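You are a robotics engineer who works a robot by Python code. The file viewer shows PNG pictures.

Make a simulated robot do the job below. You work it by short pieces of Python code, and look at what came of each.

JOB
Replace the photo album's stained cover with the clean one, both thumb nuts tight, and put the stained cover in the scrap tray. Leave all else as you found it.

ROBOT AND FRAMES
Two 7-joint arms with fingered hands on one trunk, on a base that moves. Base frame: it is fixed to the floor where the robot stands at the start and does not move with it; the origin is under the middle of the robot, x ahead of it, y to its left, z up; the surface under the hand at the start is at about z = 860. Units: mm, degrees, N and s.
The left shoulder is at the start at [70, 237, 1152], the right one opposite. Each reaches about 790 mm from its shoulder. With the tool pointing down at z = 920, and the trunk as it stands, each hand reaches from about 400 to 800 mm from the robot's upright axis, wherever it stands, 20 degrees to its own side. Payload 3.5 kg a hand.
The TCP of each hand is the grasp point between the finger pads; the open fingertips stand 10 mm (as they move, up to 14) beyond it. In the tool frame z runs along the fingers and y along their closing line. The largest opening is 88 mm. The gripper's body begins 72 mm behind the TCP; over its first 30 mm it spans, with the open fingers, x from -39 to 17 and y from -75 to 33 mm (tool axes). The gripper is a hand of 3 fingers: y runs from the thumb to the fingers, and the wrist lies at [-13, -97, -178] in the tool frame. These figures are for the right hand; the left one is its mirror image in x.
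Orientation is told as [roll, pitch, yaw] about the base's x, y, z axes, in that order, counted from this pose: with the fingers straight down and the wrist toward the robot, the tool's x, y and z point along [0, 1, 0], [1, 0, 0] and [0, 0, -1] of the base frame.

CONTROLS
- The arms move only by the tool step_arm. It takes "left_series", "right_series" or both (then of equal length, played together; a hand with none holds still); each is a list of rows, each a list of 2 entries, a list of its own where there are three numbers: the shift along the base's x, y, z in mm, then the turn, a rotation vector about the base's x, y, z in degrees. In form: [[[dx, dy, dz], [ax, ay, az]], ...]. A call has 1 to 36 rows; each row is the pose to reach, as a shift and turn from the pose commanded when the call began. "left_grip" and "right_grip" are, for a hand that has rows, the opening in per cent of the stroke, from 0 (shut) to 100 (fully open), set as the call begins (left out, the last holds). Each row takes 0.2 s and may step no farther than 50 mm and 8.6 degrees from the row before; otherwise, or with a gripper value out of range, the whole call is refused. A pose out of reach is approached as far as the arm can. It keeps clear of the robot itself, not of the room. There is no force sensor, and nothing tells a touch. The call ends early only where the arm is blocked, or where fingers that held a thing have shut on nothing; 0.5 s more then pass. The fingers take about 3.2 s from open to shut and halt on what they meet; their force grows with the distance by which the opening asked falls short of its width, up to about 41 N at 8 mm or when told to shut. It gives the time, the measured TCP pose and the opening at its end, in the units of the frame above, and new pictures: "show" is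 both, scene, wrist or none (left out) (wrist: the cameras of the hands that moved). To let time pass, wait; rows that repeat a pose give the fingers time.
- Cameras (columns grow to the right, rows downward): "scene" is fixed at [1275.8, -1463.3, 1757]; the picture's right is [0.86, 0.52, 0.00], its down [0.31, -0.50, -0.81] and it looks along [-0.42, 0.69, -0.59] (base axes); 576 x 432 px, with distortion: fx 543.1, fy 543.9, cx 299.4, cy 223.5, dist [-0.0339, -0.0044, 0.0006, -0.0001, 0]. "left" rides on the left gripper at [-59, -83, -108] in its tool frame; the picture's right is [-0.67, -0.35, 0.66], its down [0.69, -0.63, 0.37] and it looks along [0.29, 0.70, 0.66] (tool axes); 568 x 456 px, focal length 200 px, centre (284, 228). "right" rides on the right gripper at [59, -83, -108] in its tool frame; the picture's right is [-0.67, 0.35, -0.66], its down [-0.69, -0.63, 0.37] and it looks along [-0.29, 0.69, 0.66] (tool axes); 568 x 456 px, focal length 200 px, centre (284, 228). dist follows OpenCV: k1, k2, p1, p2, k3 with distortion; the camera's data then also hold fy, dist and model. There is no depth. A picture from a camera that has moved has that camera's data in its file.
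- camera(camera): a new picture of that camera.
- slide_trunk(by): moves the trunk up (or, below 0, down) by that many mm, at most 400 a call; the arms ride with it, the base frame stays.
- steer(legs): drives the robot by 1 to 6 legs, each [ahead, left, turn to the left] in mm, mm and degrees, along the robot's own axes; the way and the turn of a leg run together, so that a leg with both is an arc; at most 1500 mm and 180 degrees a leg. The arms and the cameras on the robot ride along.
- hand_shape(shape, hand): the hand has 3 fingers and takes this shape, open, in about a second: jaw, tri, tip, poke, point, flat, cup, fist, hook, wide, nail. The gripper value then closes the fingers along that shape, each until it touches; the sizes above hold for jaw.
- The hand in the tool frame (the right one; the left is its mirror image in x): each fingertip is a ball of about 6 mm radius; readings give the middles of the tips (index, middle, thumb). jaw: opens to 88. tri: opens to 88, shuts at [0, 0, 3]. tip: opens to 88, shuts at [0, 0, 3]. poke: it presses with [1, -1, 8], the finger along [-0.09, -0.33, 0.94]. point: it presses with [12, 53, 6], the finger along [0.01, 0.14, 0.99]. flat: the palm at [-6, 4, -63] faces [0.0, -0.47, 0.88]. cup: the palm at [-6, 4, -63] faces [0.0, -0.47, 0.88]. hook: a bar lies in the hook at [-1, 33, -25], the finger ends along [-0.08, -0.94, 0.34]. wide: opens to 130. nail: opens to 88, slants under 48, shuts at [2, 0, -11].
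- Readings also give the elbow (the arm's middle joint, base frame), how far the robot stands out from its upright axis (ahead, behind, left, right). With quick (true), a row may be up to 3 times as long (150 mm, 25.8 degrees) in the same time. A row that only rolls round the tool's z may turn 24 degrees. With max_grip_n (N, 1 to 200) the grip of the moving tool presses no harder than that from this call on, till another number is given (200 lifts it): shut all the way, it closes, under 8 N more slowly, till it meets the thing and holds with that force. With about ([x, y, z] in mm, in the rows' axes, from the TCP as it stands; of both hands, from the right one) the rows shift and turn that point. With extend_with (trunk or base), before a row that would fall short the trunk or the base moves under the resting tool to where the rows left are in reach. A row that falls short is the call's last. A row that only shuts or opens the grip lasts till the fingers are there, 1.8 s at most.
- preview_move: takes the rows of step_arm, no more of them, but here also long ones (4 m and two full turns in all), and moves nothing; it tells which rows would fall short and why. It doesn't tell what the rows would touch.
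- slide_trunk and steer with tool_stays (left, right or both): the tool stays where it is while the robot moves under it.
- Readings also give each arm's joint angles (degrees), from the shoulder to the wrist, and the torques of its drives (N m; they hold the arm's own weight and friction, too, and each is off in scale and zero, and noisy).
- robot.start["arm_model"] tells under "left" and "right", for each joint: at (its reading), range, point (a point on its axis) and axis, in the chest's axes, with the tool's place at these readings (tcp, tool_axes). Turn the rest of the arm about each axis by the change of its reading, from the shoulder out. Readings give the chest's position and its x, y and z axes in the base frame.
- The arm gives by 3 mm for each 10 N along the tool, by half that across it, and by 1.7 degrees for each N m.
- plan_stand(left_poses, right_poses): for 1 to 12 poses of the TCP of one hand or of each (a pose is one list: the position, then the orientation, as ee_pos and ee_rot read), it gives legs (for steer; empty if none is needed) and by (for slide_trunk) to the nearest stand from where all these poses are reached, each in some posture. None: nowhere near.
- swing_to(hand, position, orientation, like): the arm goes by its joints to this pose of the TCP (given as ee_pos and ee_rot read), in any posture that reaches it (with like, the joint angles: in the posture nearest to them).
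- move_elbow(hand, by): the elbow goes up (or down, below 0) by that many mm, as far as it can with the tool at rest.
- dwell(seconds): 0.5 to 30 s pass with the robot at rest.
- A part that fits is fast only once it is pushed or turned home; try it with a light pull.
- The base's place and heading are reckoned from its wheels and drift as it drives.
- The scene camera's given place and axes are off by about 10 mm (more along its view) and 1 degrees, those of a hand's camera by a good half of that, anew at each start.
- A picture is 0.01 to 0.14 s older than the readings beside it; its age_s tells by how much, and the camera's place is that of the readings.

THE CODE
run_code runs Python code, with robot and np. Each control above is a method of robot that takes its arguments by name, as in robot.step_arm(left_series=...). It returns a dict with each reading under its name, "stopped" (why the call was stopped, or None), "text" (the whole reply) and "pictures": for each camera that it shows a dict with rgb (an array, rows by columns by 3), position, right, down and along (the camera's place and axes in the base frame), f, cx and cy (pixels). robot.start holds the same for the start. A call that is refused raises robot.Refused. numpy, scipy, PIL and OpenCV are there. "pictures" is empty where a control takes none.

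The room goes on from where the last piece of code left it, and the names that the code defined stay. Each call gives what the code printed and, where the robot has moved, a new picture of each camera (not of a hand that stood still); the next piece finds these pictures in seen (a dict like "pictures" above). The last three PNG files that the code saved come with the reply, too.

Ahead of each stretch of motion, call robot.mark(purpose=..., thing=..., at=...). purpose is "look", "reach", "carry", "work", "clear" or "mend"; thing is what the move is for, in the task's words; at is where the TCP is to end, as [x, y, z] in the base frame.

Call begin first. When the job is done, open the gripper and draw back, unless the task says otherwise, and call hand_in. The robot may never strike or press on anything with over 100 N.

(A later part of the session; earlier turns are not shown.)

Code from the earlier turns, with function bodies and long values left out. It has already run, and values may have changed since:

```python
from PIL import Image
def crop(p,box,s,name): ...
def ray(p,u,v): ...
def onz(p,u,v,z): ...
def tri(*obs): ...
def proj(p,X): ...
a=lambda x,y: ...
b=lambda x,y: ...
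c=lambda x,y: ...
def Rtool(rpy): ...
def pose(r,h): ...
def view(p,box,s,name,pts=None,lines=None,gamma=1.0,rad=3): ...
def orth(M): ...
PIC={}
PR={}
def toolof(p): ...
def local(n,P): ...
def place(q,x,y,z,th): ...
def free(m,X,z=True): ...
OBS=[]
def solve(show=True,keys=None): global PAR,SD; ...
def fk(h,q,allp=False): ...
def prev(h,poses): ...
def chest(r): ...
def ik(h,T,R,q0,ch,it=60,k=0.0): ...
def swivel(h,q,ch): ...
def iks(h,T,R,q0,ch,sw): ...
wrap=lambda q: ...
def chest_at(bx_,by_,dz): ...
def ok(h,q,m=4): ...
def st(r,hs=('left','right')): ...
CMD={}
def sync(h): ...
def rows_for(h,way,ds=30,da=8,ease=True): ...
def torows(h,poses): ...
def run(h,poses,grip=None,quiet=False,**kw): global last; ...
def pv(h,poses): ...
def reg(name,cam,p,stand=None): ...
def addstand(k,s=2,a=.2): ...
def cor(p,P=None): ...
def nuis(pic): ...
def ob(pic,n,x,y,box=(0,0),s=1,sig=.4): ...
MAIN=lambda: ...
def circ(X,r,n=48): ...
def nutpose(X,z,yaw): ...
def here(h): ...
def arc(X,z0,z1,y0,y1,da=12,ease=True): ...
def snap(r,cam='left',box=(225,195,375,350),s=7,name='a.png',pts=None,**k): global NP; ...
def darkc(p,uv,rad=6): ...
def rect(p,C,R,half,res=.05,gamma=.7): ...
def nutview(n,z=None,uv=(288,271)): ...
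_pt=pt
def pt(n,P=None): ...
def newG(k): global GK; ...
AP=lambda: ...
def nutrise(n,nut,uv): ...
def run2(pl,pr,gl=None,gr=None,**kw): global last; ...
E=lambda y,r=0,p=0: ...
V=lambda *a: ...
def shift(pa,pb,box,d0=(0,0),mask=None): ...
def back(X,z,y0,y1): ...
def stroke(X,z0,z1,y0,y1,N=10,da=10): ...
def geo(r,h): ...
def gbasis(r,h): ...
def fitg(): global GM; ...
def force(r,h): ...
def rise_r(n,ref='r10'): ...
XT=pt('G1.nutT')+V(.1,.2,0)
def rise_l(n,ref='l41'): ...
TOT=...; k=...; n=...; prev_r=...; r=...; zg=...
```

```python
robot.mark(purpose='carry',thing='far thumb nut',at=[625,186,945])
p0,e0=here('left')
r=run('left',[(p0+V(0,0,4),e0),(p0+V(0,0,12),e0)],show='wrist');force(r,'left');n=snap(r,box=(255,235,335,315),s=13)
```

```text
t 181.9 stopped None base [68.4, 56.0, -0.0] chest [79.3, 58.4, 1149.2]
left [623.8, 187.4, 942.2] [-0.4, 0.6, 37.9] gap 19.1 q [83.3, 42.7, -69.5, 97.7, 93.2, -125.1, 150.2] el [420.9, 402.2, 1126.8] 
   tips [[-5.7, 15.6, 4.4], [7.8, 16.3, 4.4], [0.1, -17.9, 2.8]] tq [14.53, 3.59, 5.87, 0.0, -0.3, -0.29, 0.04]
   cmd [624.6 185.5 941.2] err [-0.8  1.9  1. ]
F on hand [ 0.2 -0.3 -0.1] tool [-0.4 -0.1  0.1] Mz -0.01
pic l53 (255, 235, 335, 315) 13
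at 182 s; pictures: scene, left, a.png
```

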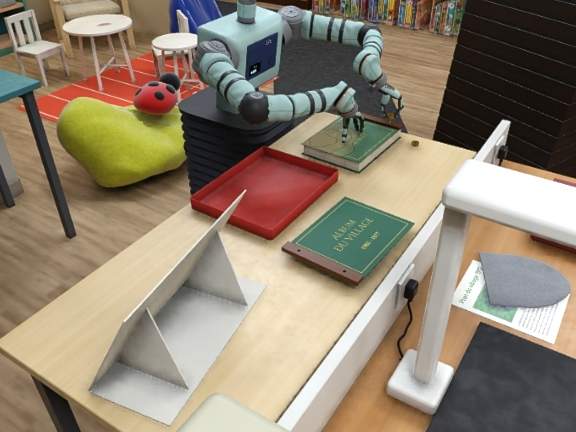

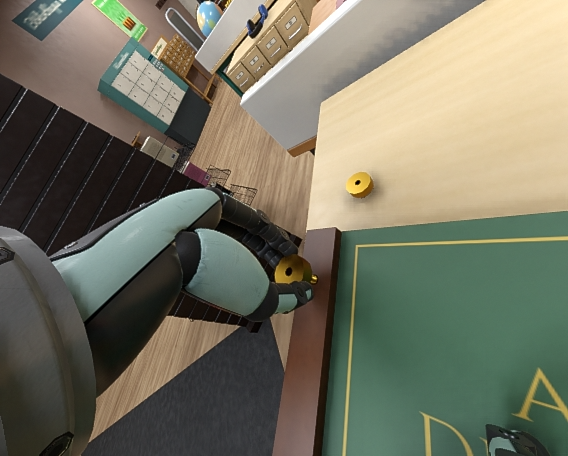

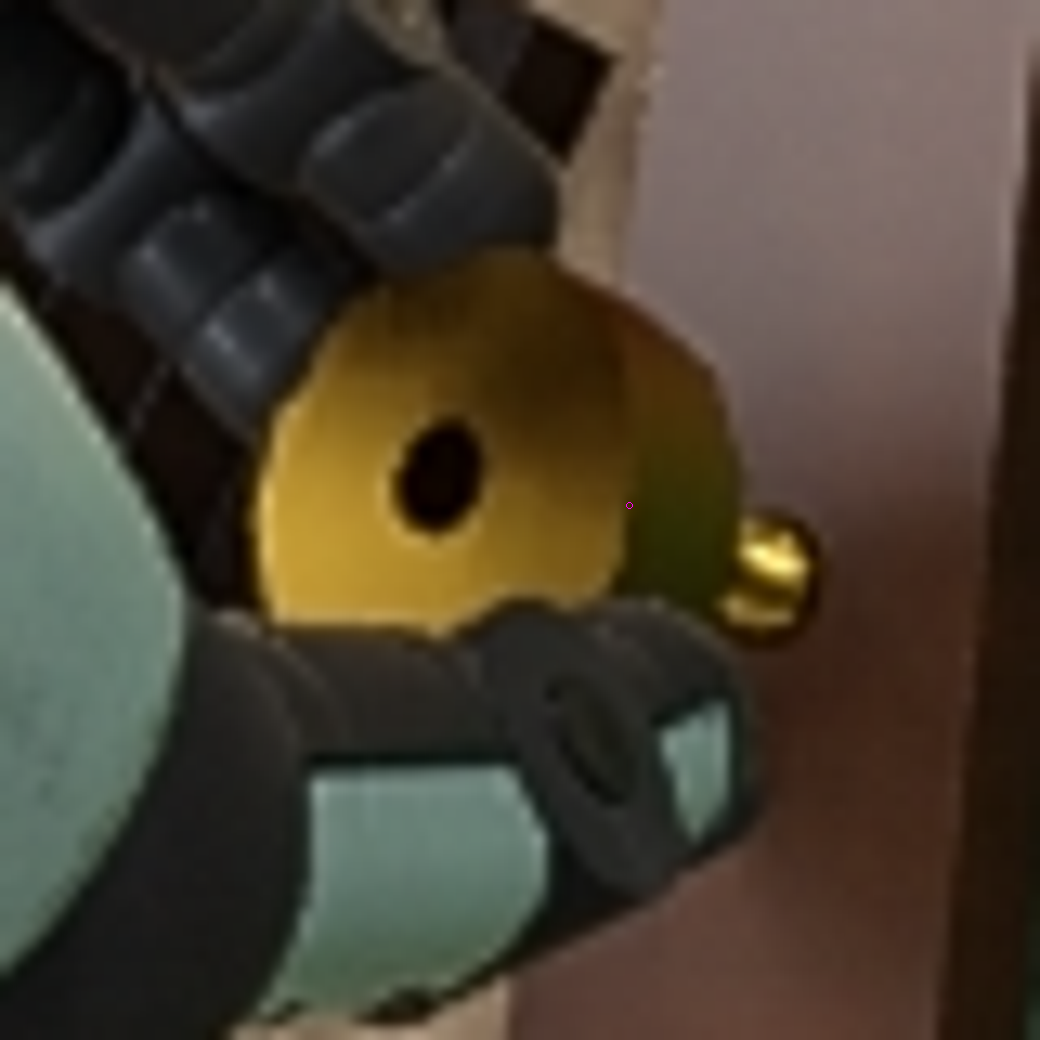

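```python
XQ=V(732,105,875)
robot.mark(purpose='carry',thing='far thumb nut',at=[732,105,872])
p0,e0=here('left')
ps=[(V(630,184,952),E(33)),(V(645,176,958),E(25)),(V(664,163,958),E(17)),(V(684,148,953),E(9)),(V(702,133,944),E(1)),(V(716,120,931),E(-7)),(V(725,111,916),E(-15)),(V(729,106,902),E(-23)),nutpose(XQ,890,-31),nutpose(XQ,881,-37),nutpose(XQ,875.5,-40),nutpose(XQ,872.4,-40)]
print(pv('left',ps))
r=run('left',ps,show='wrist');force(r,'left');n=snap(r);nutview(n,875,(287,271));
```

```text
every row is in reach
t 185.5 stopped None base [68.4, 55.9, -0.0] chest [79.4, 58.1, 1149.2]
left [730.6, 104.6, 874.0] [-0.4, 0.3, -39.8] gap 21.4 q [75.3, 26.1, -54.2, 54.6, 84.5, -62.4, 15.3] el [419.7, 334.6, 1068.6] 
   tips [[-3.9, 15.3, 2.6], [9.3, 17.2, 2.4], [0.4, -15.8, 1.9]] tq [15.21, 4.04, 4.15, 1.64, 0.08, 0.14, -0.02]
   cmd [730.7 103.7 872.4] err [-0.1  0.9  1.6]
F on hand [ 0.  -0.2  2.1] tool [-0.1  0.1 -2.1] Mz 0.05
pic l54 (225, 195, 375, 350) 7
l54 px [287.  270.9] world [730.3 105.8 875. ] tool [ 0.9 -0.4 -2.8] tcp [730.  104.8 872.2]
at 185 s; pictures: scene, left, a.png
```

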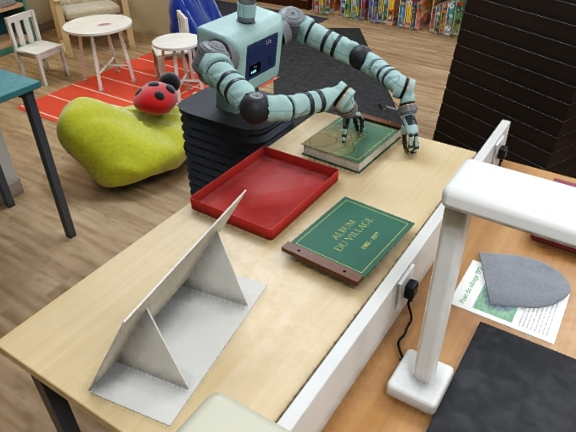

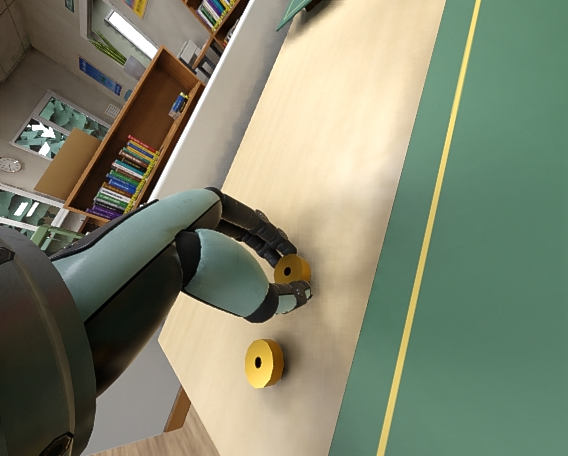

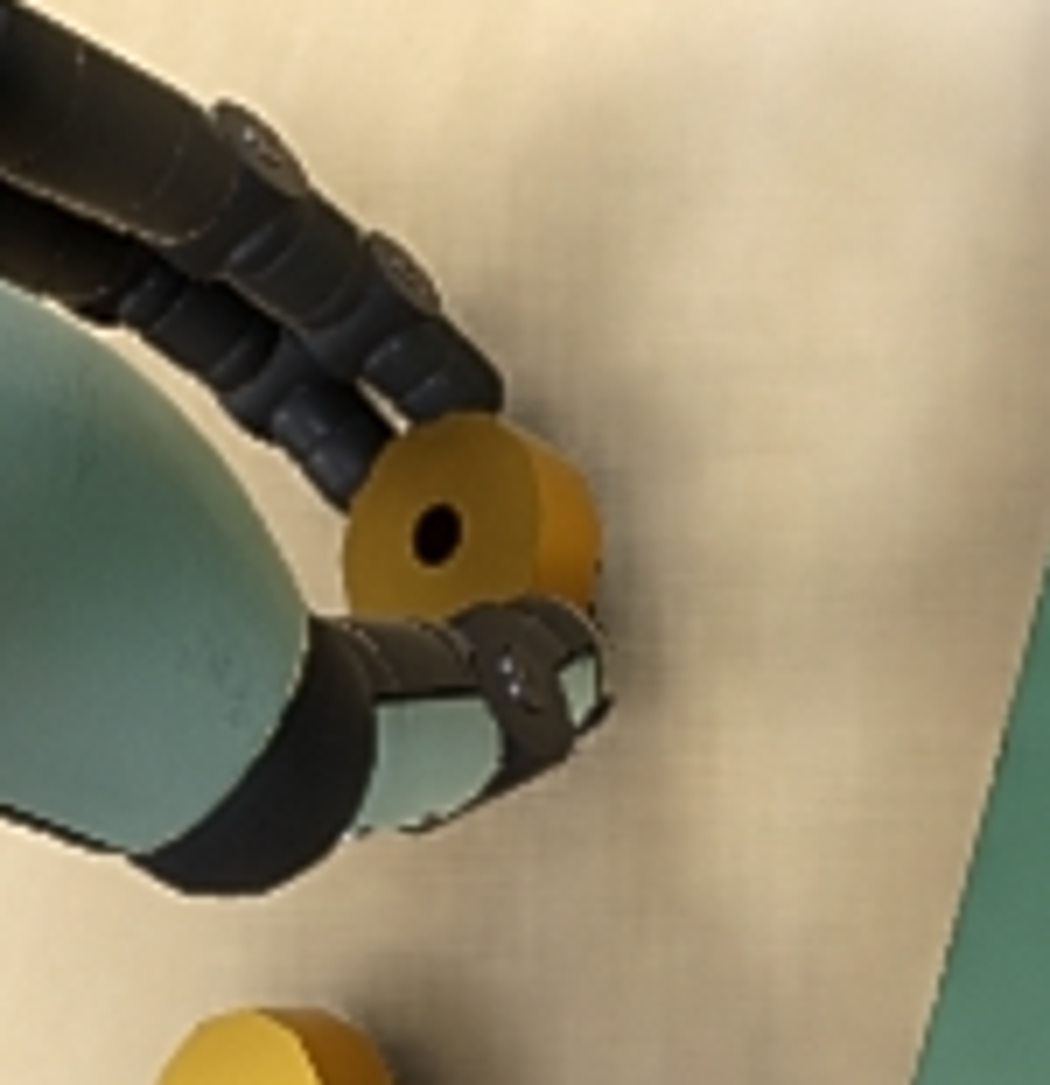

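```python
robot.mark(purpose='clear',thing='far thumb nut',at=[600,335,975])
p0,e0=here('left')
r=run('left',[(p0,e0)],grip=44,quiet=True,show='wrist');n=snap(r,name='c.png');nutview(n,875,(287,271));
robot.mark(purpose='reach',thing='stained cover',at=[556,190,909])
pl=[(p0+V(0,0,12),e0),(p0+V(0,2,38),e0),(V(727,118,938),E(-42)),(V(714,145,960),E(-46)),(V(694,183,972),E(-50)),(V(671,222,975),E(-55)),(V(647,261,975),E(-60)),(V(625,296,975),E(-65)),(V(608,322,975),E(-68)),(V(600,335,975),E(-70))]
p1,e1=here('right'); TH=87.4
pr=[(p1+V(0,0,2),e1),(p1+V(0,0,7),e1),(p1+V(0,1,15),e1),(V(551,42,930),e1),(V(552,55,937),e1),(V(553,75,941),e1),(V(554,102,943),e1),(V(555,132,943),e1),(V(555,160,941),E(TH,-1)),(V(555,180,938),E(TH,-2)),(V(555,190,932),E(TH,-3))]
print(Rtool(E(TH,0,3))@V(0,20,0),Rtool(E(TH,-3))@V(0,20,0))
pr=[(p,E(e[2],0,-e[0])) for p,e in pr]
r=run2(pl,pr,gr=52,show='wrist');snap(r,'right',(150,150,400,370),5,'a.png');snap(r,'left',(290,90,490,290),6,'b.png')
```

```text
pic l55 (225, 195, 375, 350) 7
l55 px [286.2 270.2] world [733.2 106.4 875. ] tool [ 1.9  1.2 -1.7] tcp [731.1 105.7 873.3]
[ 0.9 20.  -1. ] [ 0.9 20.   0. ]
t 190.1 stopped None base [68.4, 56.0, -0.0] chest [80.7, 60.4, 1148.1]
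left [598.9, 337.0, 974.5] [-0.5, 0.3, -70.0] gap 37.2 q [57.4, 67.9, -35.4, 88.2, 130.4, -88.0, -17.6] el [312.0, 534.2, 1105.9] 
   tips [[-4.4, 24.5, 3.4], [8.3, 25.4, 3.1], [-0.6, -25.5, 2.2]] tq [11.77, 7.36, 5.97, 0.84, 0.27, 0.34, 0.0]
right [553.7, 190.9, 932.3] [-0.1, 3.4, 87.2] gap 45.0 q [91.0, 19.8, -72.2, 73.3, 112.3, -65.9, -1.3] el [438.0, -158.6, 1131.6] 
   tips [[5.7, 27.2, 4.2], [-8.9, 29.0, 3.2], [-0.4, -30.0, 3.1]] tq [15.78, 5.37, 5.48, 0.37, 0.02, 0.2, 0.36]
left cmd [600. 335. 975.] err [-1.1  2.  -0.5]
right cmd [555. 190. 932.] err [-1.3  0.9  0.3]
pic r56 (150, 150, 400, 370) 5
pic l57 (290, 90, 490, 290) 6
at 190 s; pictures: scene, right, left, c.png, a.png, b.png
```

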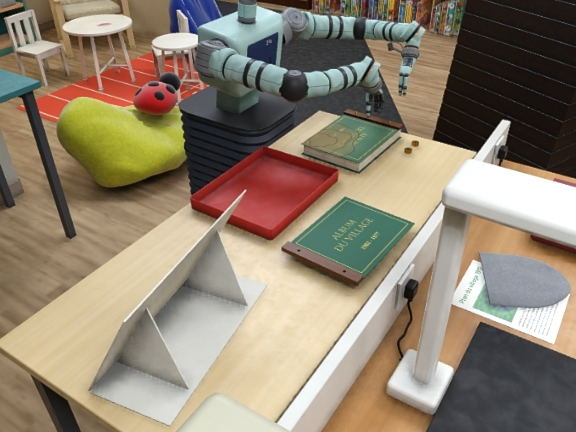

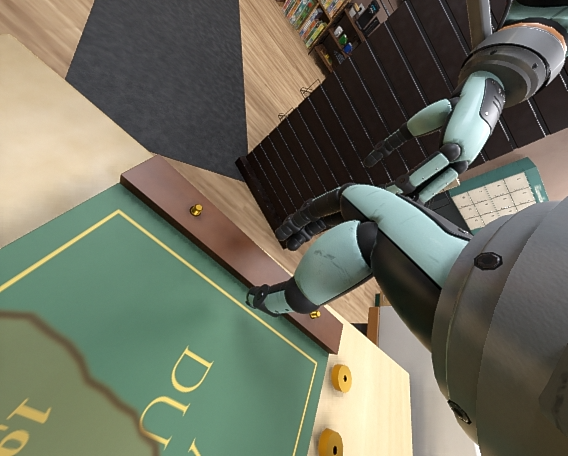

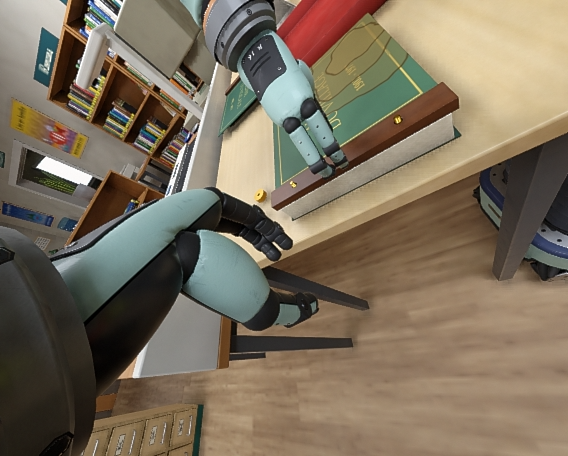

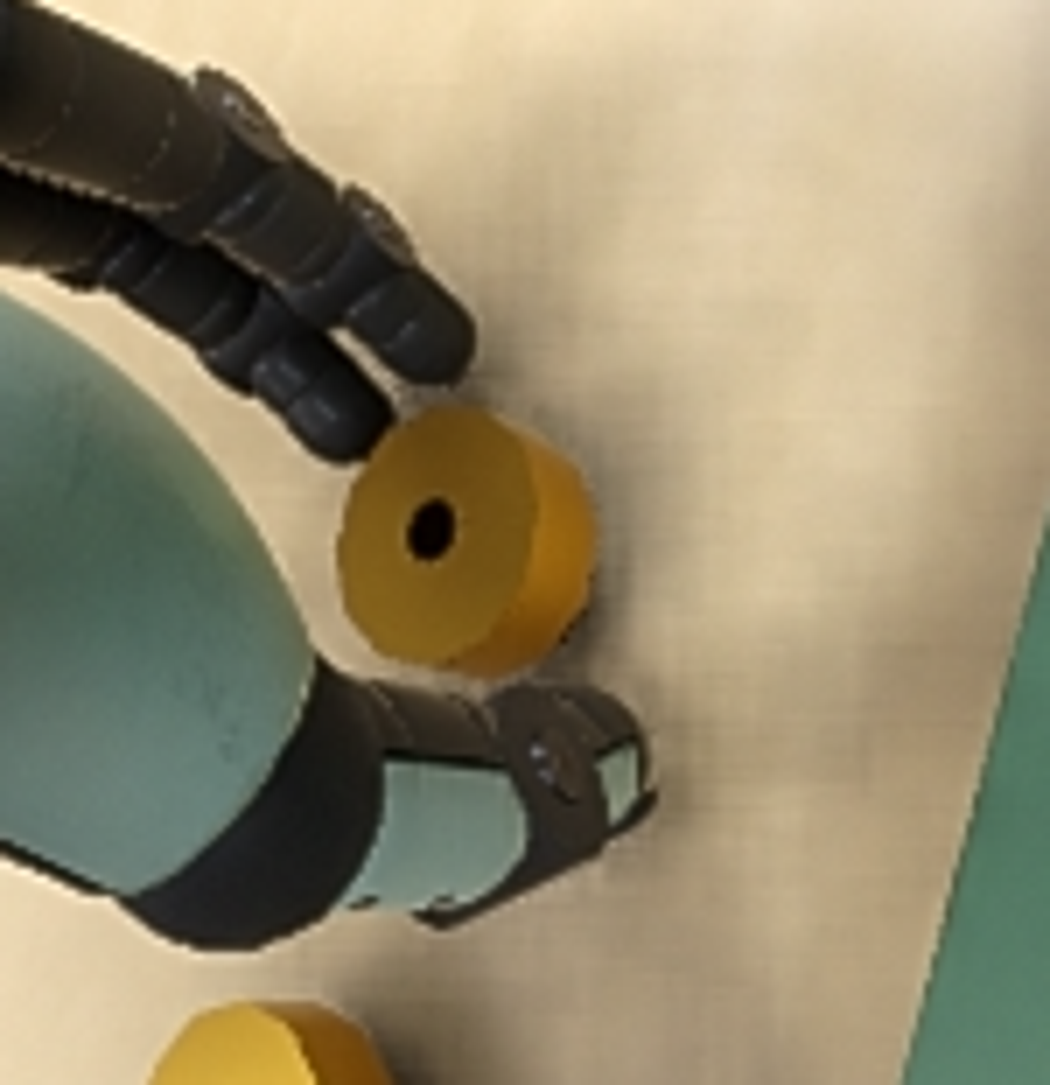

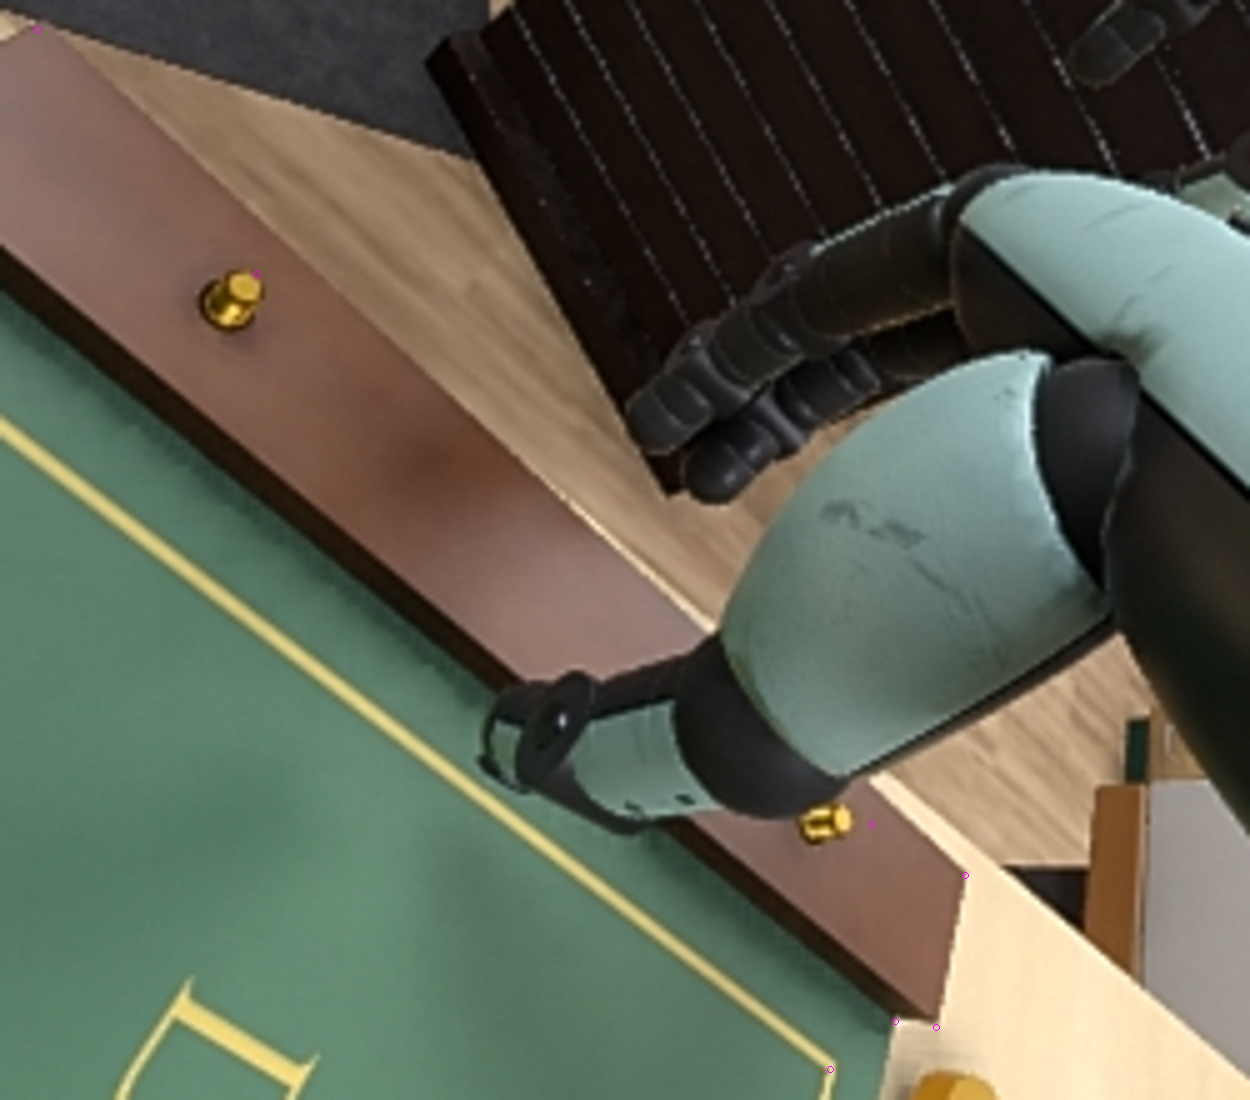

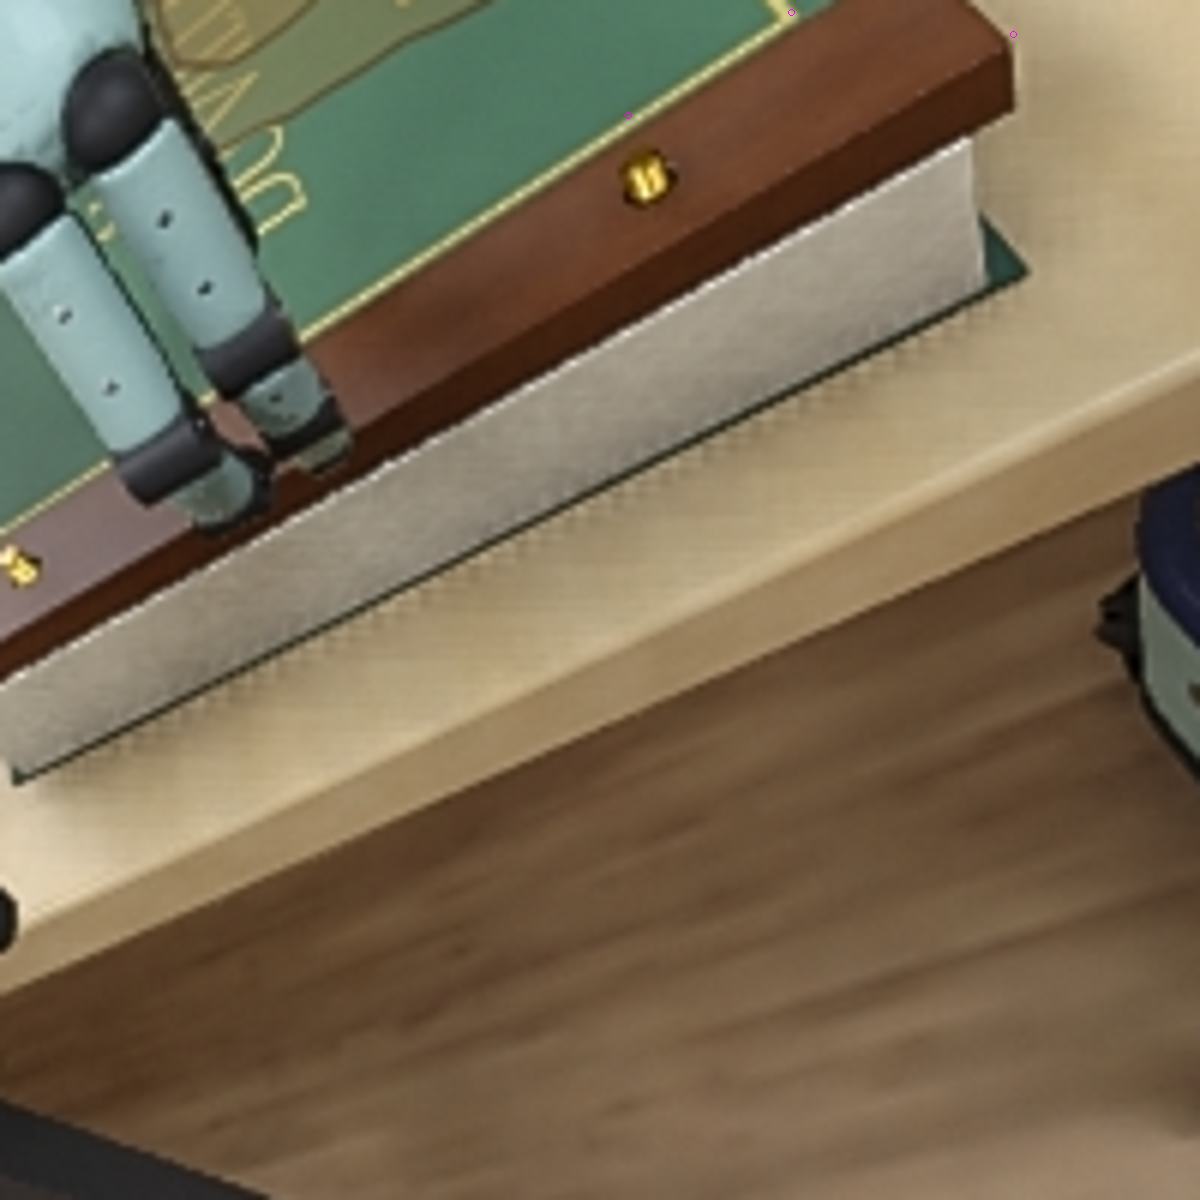

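```python
view(cor(PIC['r56']),(105,145,215,225),10,'a.png',AP(),gamma=.7)
view(cor(PIC['r56']),(295,300,365,400),10,'b.png',AP(),gamma=.7)
Image.fromarray(np.hstack([np.array(view(cor(PIC['l57']),bx_,9,None,AP(),gamma=.7)) for bx_ in((250,150,315,230),(385,70,470,150))])).save('c.png')
```

```text
at 190 s; pictures: a.png, b.png, c.png
```

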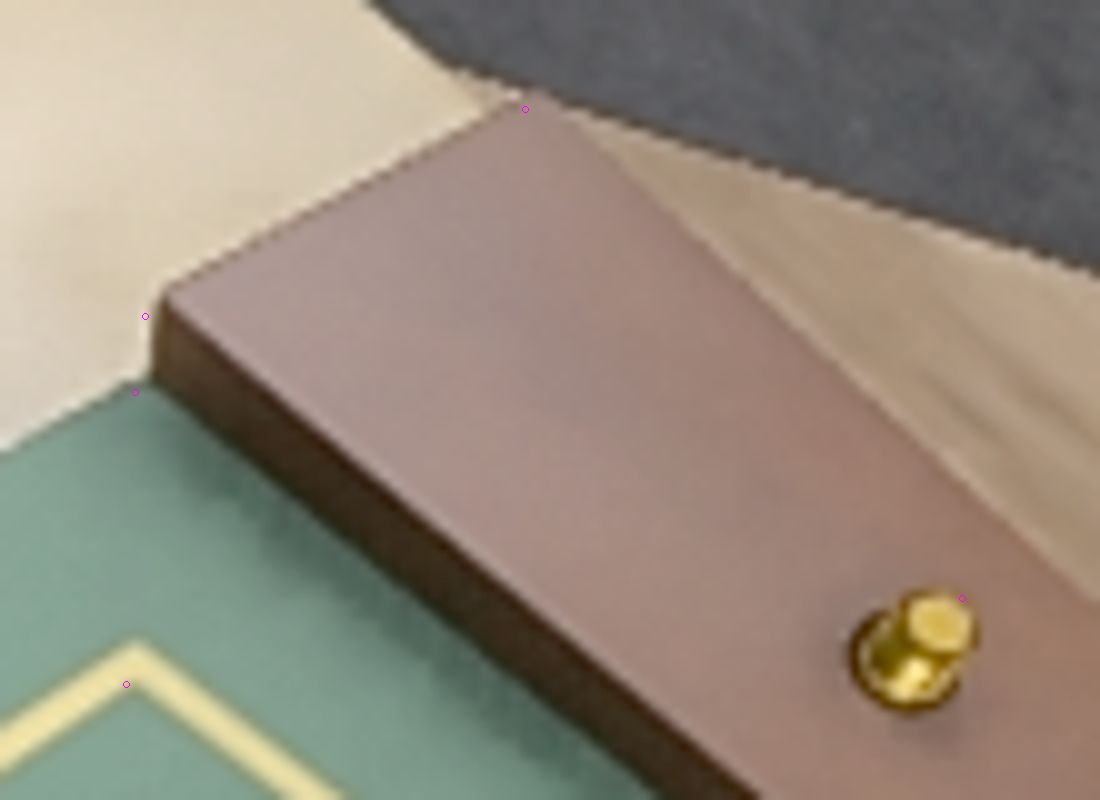

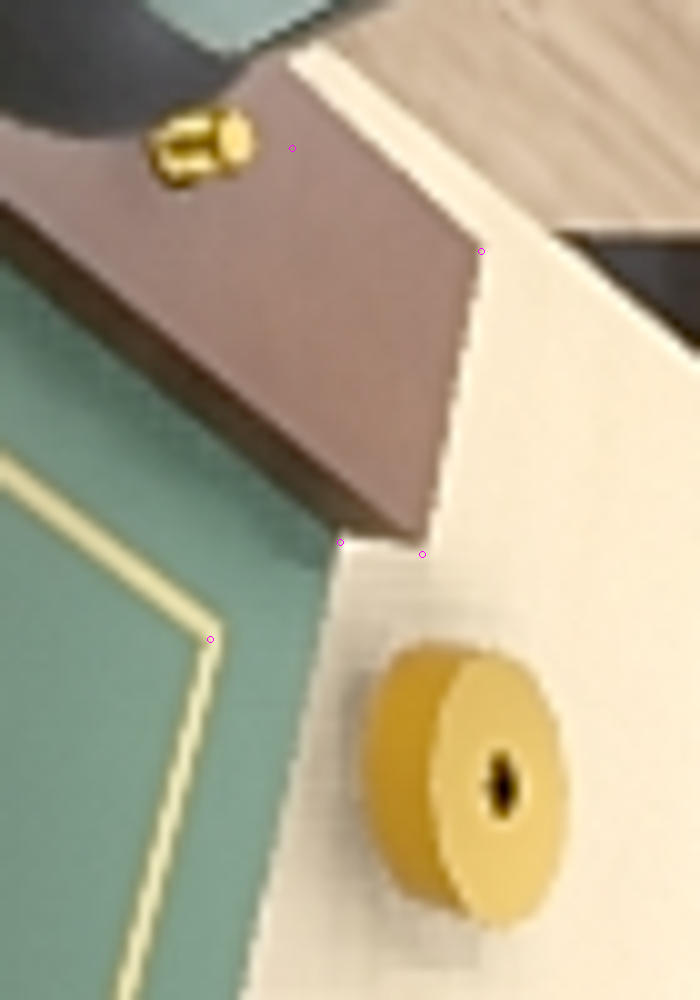

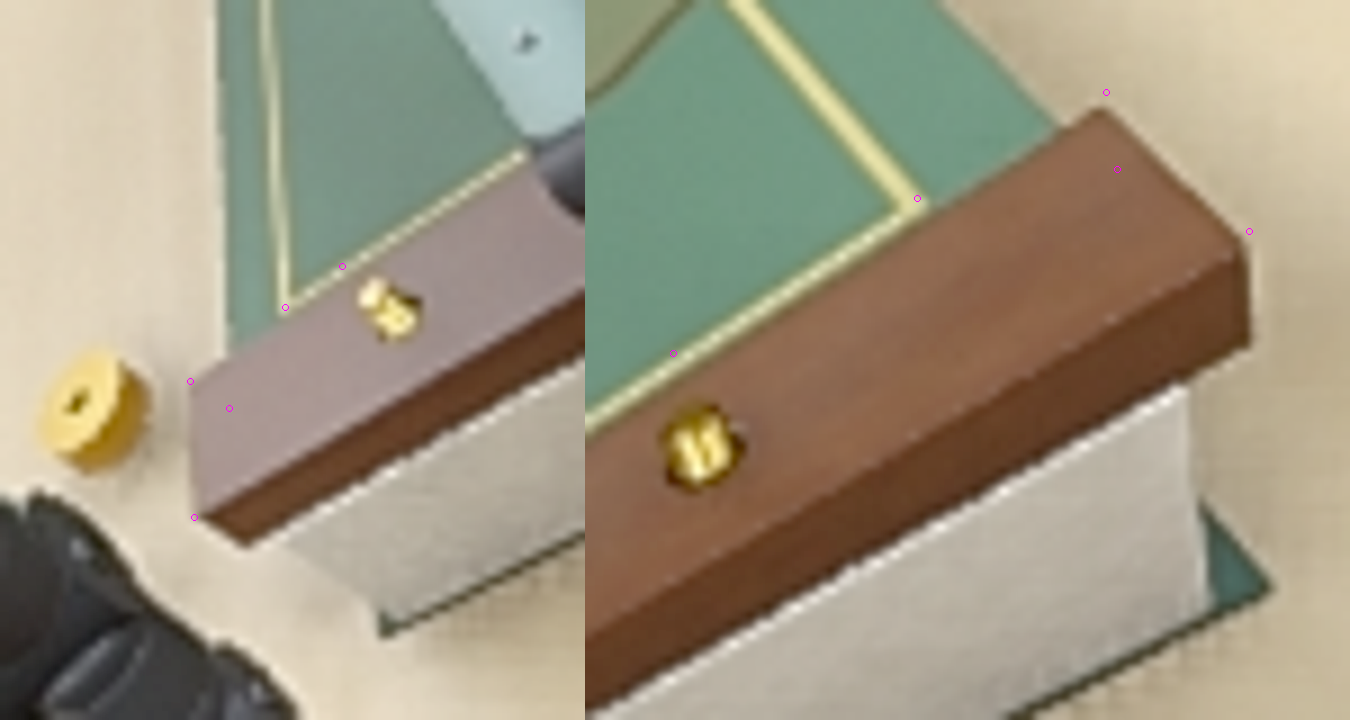

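```python
_local=local
def local(n,P):
    s=1 if n[-1]=='T' else -1
    if n[:-1]=='tip': return (s*P['sp']/2,0,P['hs']+P['hp'])
    if n[:-1]=='sob': return (s*P['L']/2,P['W']/2,-P['tc'])
    return _local(n,P)
PR['hp']=(7,3);PR['tc']=(2,2);PR['z0']=(1,1.5)
def pt(n,P=None):
    P=P or PAR
    if isinstance(n,str):
        k,m=n.split('.')
        if k[0]=='G': return place(local(m,P),P[k+'x'],P[k+'y'],P['zc'],P[k+'th'])
        if k=='A0': return _pt(n,P)+[0,0,P['z0']]
        if k=='N': return V(P[m+'x'],P[m+'y'],P['zt']+P['hn'])
    return _pt(n,P)
free('n1',(734,166),0);free('n2',(732,106),0);newG('G2');PR['zt']=(860.4,1)
for n,x,y in[('g0B',138,668),('siB',163,288),('soB',532,88),('sibB',152,380),('holeB',907,660),('tipB',940,626)]: ob('r56','G2.'+n,x,y,(105,145),10)
for n,x,y in[('g0T',213,632),('siT',426,547),('soT',484,247),('sibT',342,536),('holeT',178,153),('tipT',236,138)]: ob('r56','G2.'+n,x,y,(295,300),10)
ob('r56','N.n1',502,786,(295,300),10)
for n,x,y in[('g0T',286,305),('siT',189,387),('soT',194,517),('sobT',246,548),('tipT',374,293)]: ob('l57','G2.'+n,x,y,(250,150),9)
ob('l57','N.n1',77,403,(250,150),9)
for n,x,y in[('g0B',915,208),('siB',1102,105),('soB',1244,240),('sobB',1252,346),('holeB',702,452)]: ob('l57','G2.'+n,x-585,y,(385,70),9)
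for pic,n,uv in[('l37','N.n1',(286,272)),('l38','N.n1',(282,400)),('l55','N.n2',(286,270)),('l54','N.n1',(257,362))]:
    c_=darkc(PIC[pic],uv,7); ob(pic,n,c_[0]+.5,c_[1]+.5)
for pic,n,uv in[('l47','N.n1',(351,175)),('l53','N.n1',(357,182)),('l40','N.n1',(241,332))]:
    c_=darkc(PIC[pic],uv,4); ob(pic,n,c_[0]+.5,c_[1]+.5)
ob('toolright',[5.3,28.3,3.3],660,420,(150,150),5,.8);ob('toolright',[-9,28.6,3.2],717,470,(150,150),5,.8)
import time;t_=time.time()
solve(keys=MAIN()[7:35]+['hp','tc','z0','G2x','G2y','G2th','n1x','n1y','n2x','n2y','bx','by','bth','zb']);print(time.time()-t_)
```

```text
rms 3.36
  big l0 A.soB [-2.  -0.6]
  big l0 A.siB [ 0.2 -1.5]
  big s0 Y.t1 [ 2.3 -0.4]
  big l1 A.soB [ 1.2 -1.5]
  big l57 N.n1 [ 0.2 23.8]
leftt0 -2.61±0.41; leftr0 -0.22±0.11; leftt1 -2.74±0.42; leftr1 0.00±0.09; leftt2 3.29±0.71; leftr2 -0.54±0.08; leftf 0.00±0.00; rightt0 3.25±0.59; rightr0 -0.79±0.13; rightt1 1.25±0.55; rightr1 0.41±0.14; rightt2 -4.38±0.81; rightr2 0.20±0.10; rightf -0.00±0.00; zt 861.18±0.62; ax 569.19±0.36; ay 184.67±0.36; ath -5.08±0.11; zc 901.93±0.49; hs 10.00±0.18; L 224.82±0.42; W 29.40±0.16; sp 135.77±0.34; D 289.42±0.51; gu 98.40±0.20; gw0 29.56±0.14; gw1 275.78±0.47; hn 14.42±0.24; hp 7.03±0.37; tc 3.04±0.47; z0 2.18±0.75; G2x 555.86±0.47; G2y 190.27±0.43; G2th -2.88±0.14; n1x 732.83±0.55; n1y 166.32±0.36; n2x 732.76±0.97; n2y 106.33±0.65; bx 783.28±2.06; by -569.92±2.18; bth 175.94±0.19; zb 885.37±1.20
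11.921631336212158
at 190 s; pictures: none, as the robot has not moved
```

```python
OBS[:]=[(o[0],'N.n2')+o[2:] if o[:2]==('l57','N.n1') else o for o in OBS if isinstance(o[1],str)]+[o for o in OBS if not isinstance(o[1],str)]
CMD['right'][0]=CMD['right'][0]+[-1.1,1.0,0]
eG=E(87.2,0,3); pG=V(554.9,190.6,908.4)
r=run('right',[(pG+V(0,0,14),eG),(pG+V(0,0,5),eG),(pG,eG)],grip=46,show='wrist');force(r,'right');snap(r,'right',(150,170,350,350),6,'c.png')
robot.mark(purpose='work',thing='stained cover',at=[555,191,908])
r=run('right',[(pG,eG)]*2,grip=0,max_grip_n=200,show='wrist');force(r,'right');snap(r,'right',(150,170,350,350),6,'a.png')
rr=robot.camera(camera='left');snap(rr,'left',(260,70,470,230),6,'b.png')
```

```text
t 191.8 stopped None base [68.4, 55.9, -0.0] chest [80.5, 60.5, 1148.2]
right [555.7, 191.6, 909.5] [-0.1, 3.4, 87.2] gap 40.1 q [88.6, 18.6, -72.8, 71.8, 110.2, -64.4, -3.3] el [436.3, -154.8, 1112.5] 
   tips [[4.7, 25.6, 4.1], [-9.3, 26.3, 3.3], [-0.2, -25.6, 1.5]] tq [14.31, 5.02, 4.55, 0.61, -0.1, 0.07, 0.34]
   cmd [554.9 190.6 908.4] err [0.8 1.  1.1]
F on hand [-0.9  1.   1.5] tool [ 0.9  0.9 -1.6] Mz -0.01
pic r58 (150, 170, 350, 350) 6
t 193.8 stopped None base [68.4, 55.9, -0.0] chest [79.9, 59.5, 1149.3]
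right [554.8, 189.8, 909.9] [-0.1, 3.4, 87.2] gap 19.6 q [88.7, 18.6, -72.8, 71.8, 110.3, -64.5, -3.3] el [437.0, -158.1, 1115.2] 
   tips [[5.0, 18.3, 4.0], [-9.1, 19.0, 3.2], [-0.3, -17.1, 2.5]] tq [13.94, 3.92, 4.9, 0.99, -0.15, 0.35, 0.29]
   cmd [554.9 190.6 908.4] err [-0.1 -0.8  1.5]
F on hand [-1.5 -1.5  2.9] tool [ 1.5 -1.7 -2.8] Mz -0.07
pic r59 (150, 170, 350, 350) 6
pic l60 (260, 70, 470, 230) 6
at 194 s; pictures: scene, right, c.png, a.png, b.png
```

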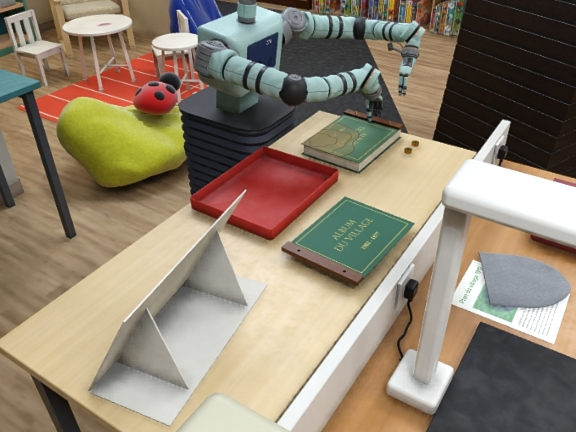

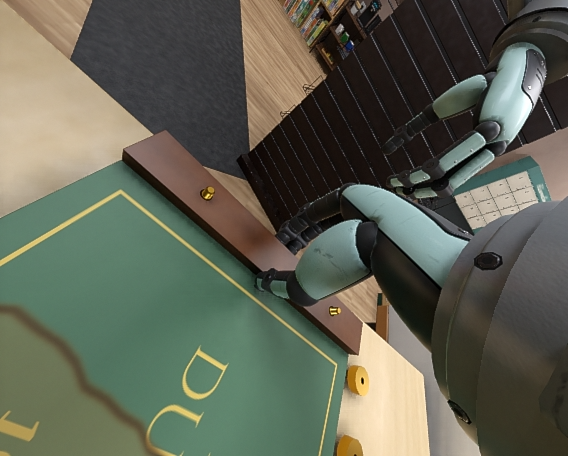

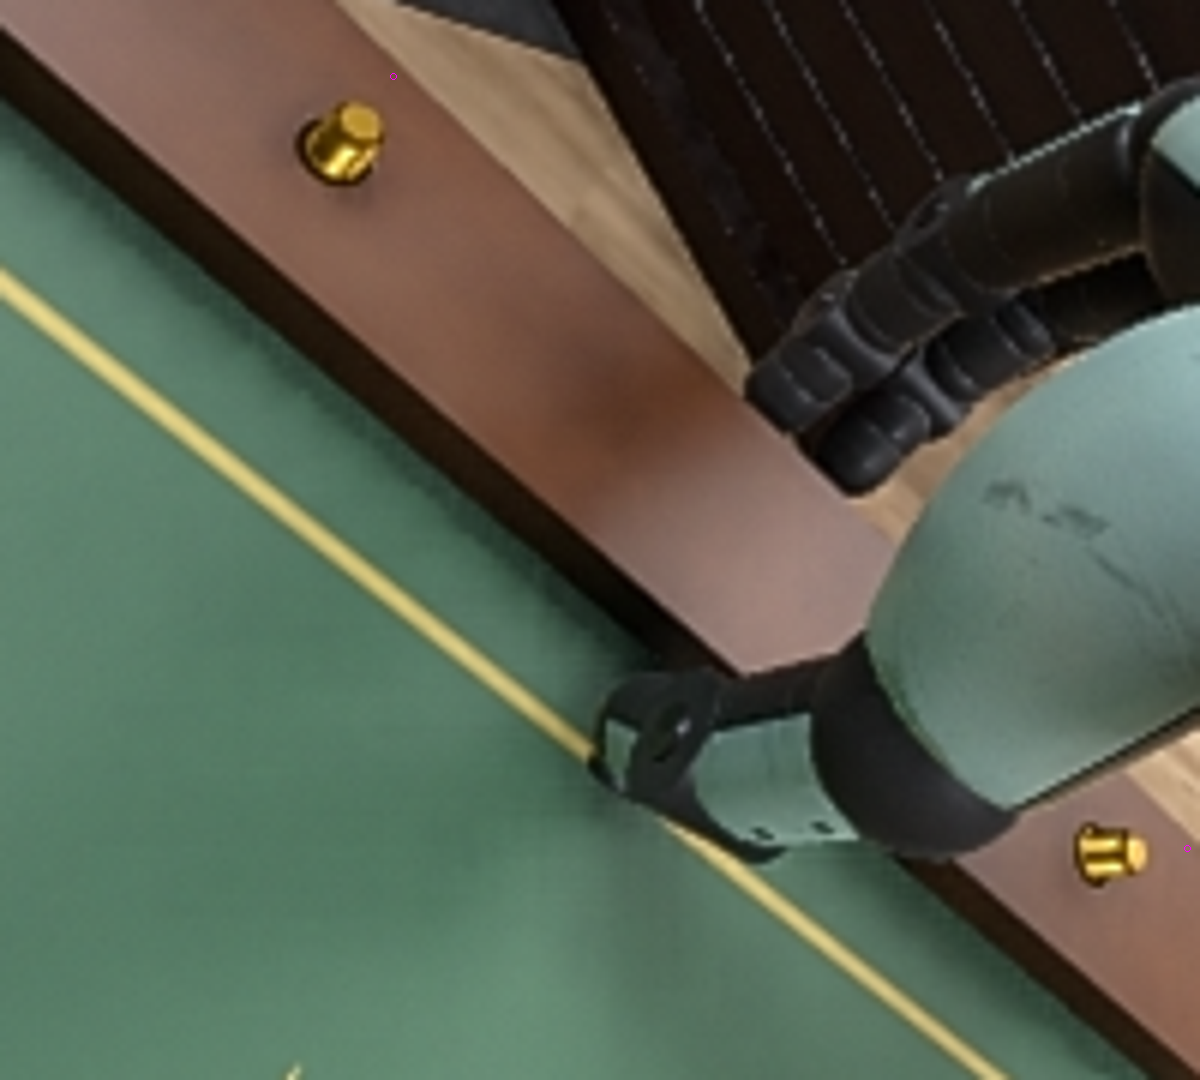

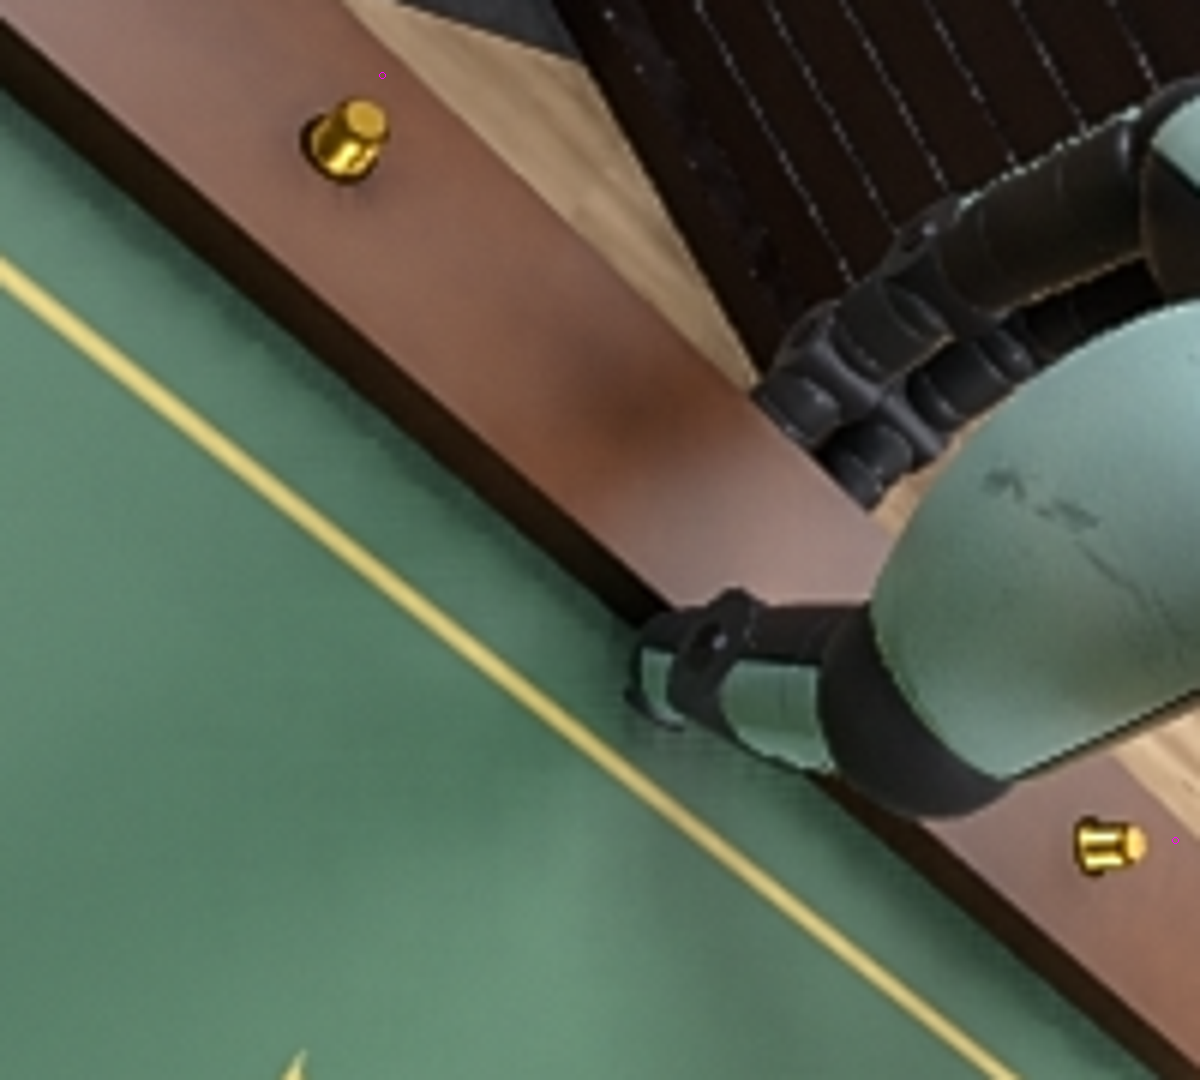

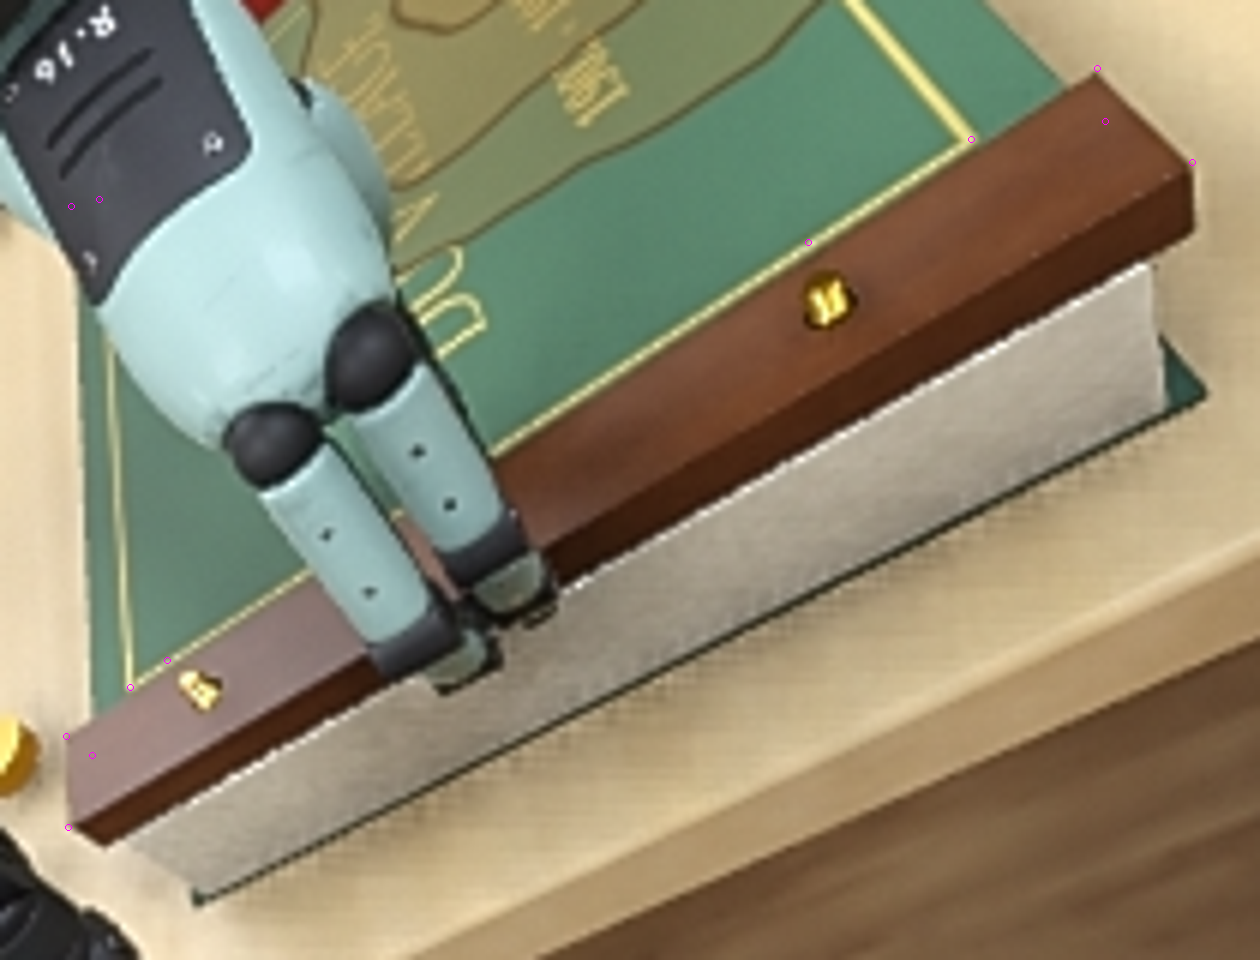

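```python
robot.mark(purpose='carry',thing='stained cover',at=[472,-225,875])
r=run('right',[(pG+V(0,0,z),eG) for z in(3,7,11,14)],show='wrist');force(r,'right');snap(r,'right',(100,110,400,420),4,'a.png')
rr=robot.camera(camera='left');snap(rr,'left',(260,50,470,230),6,'b.png')
```

```text
t 194.8 stopped None base [68.4, 56.0, -0.0] chest [81.0, 59.5, 1147.5]
right [554.7, 189.0, 922.1] [-0.1, 2.9, 87.2] gap 18.9 q [90.6, 20.1, -73.5, 73.3, 112.1, -63.8, -2.7] el [433.9, -161.2, 1127.1] 
   tips [[5.0, 18.3, 4.0], [-9.1, 19.0, 3.2], [-0.3, -17.1, 2.5]] tq [16.5, 5.35, 6.19, 0.66, -0.02, 0.2, 0.33]
   cmd [554.9 190.6 922.4] err [-0.2 -1.6 -0.3]
F on hand [-0.7  2.2 -3. ] tool [0.8 2.3 2.9] Mz -0.05
pic r61 (100, 110, 400, 420) 4
pic l62 (260, 50, 470, 230) 6
at 195 s; pictures: scene, right, a.png, b.png
```

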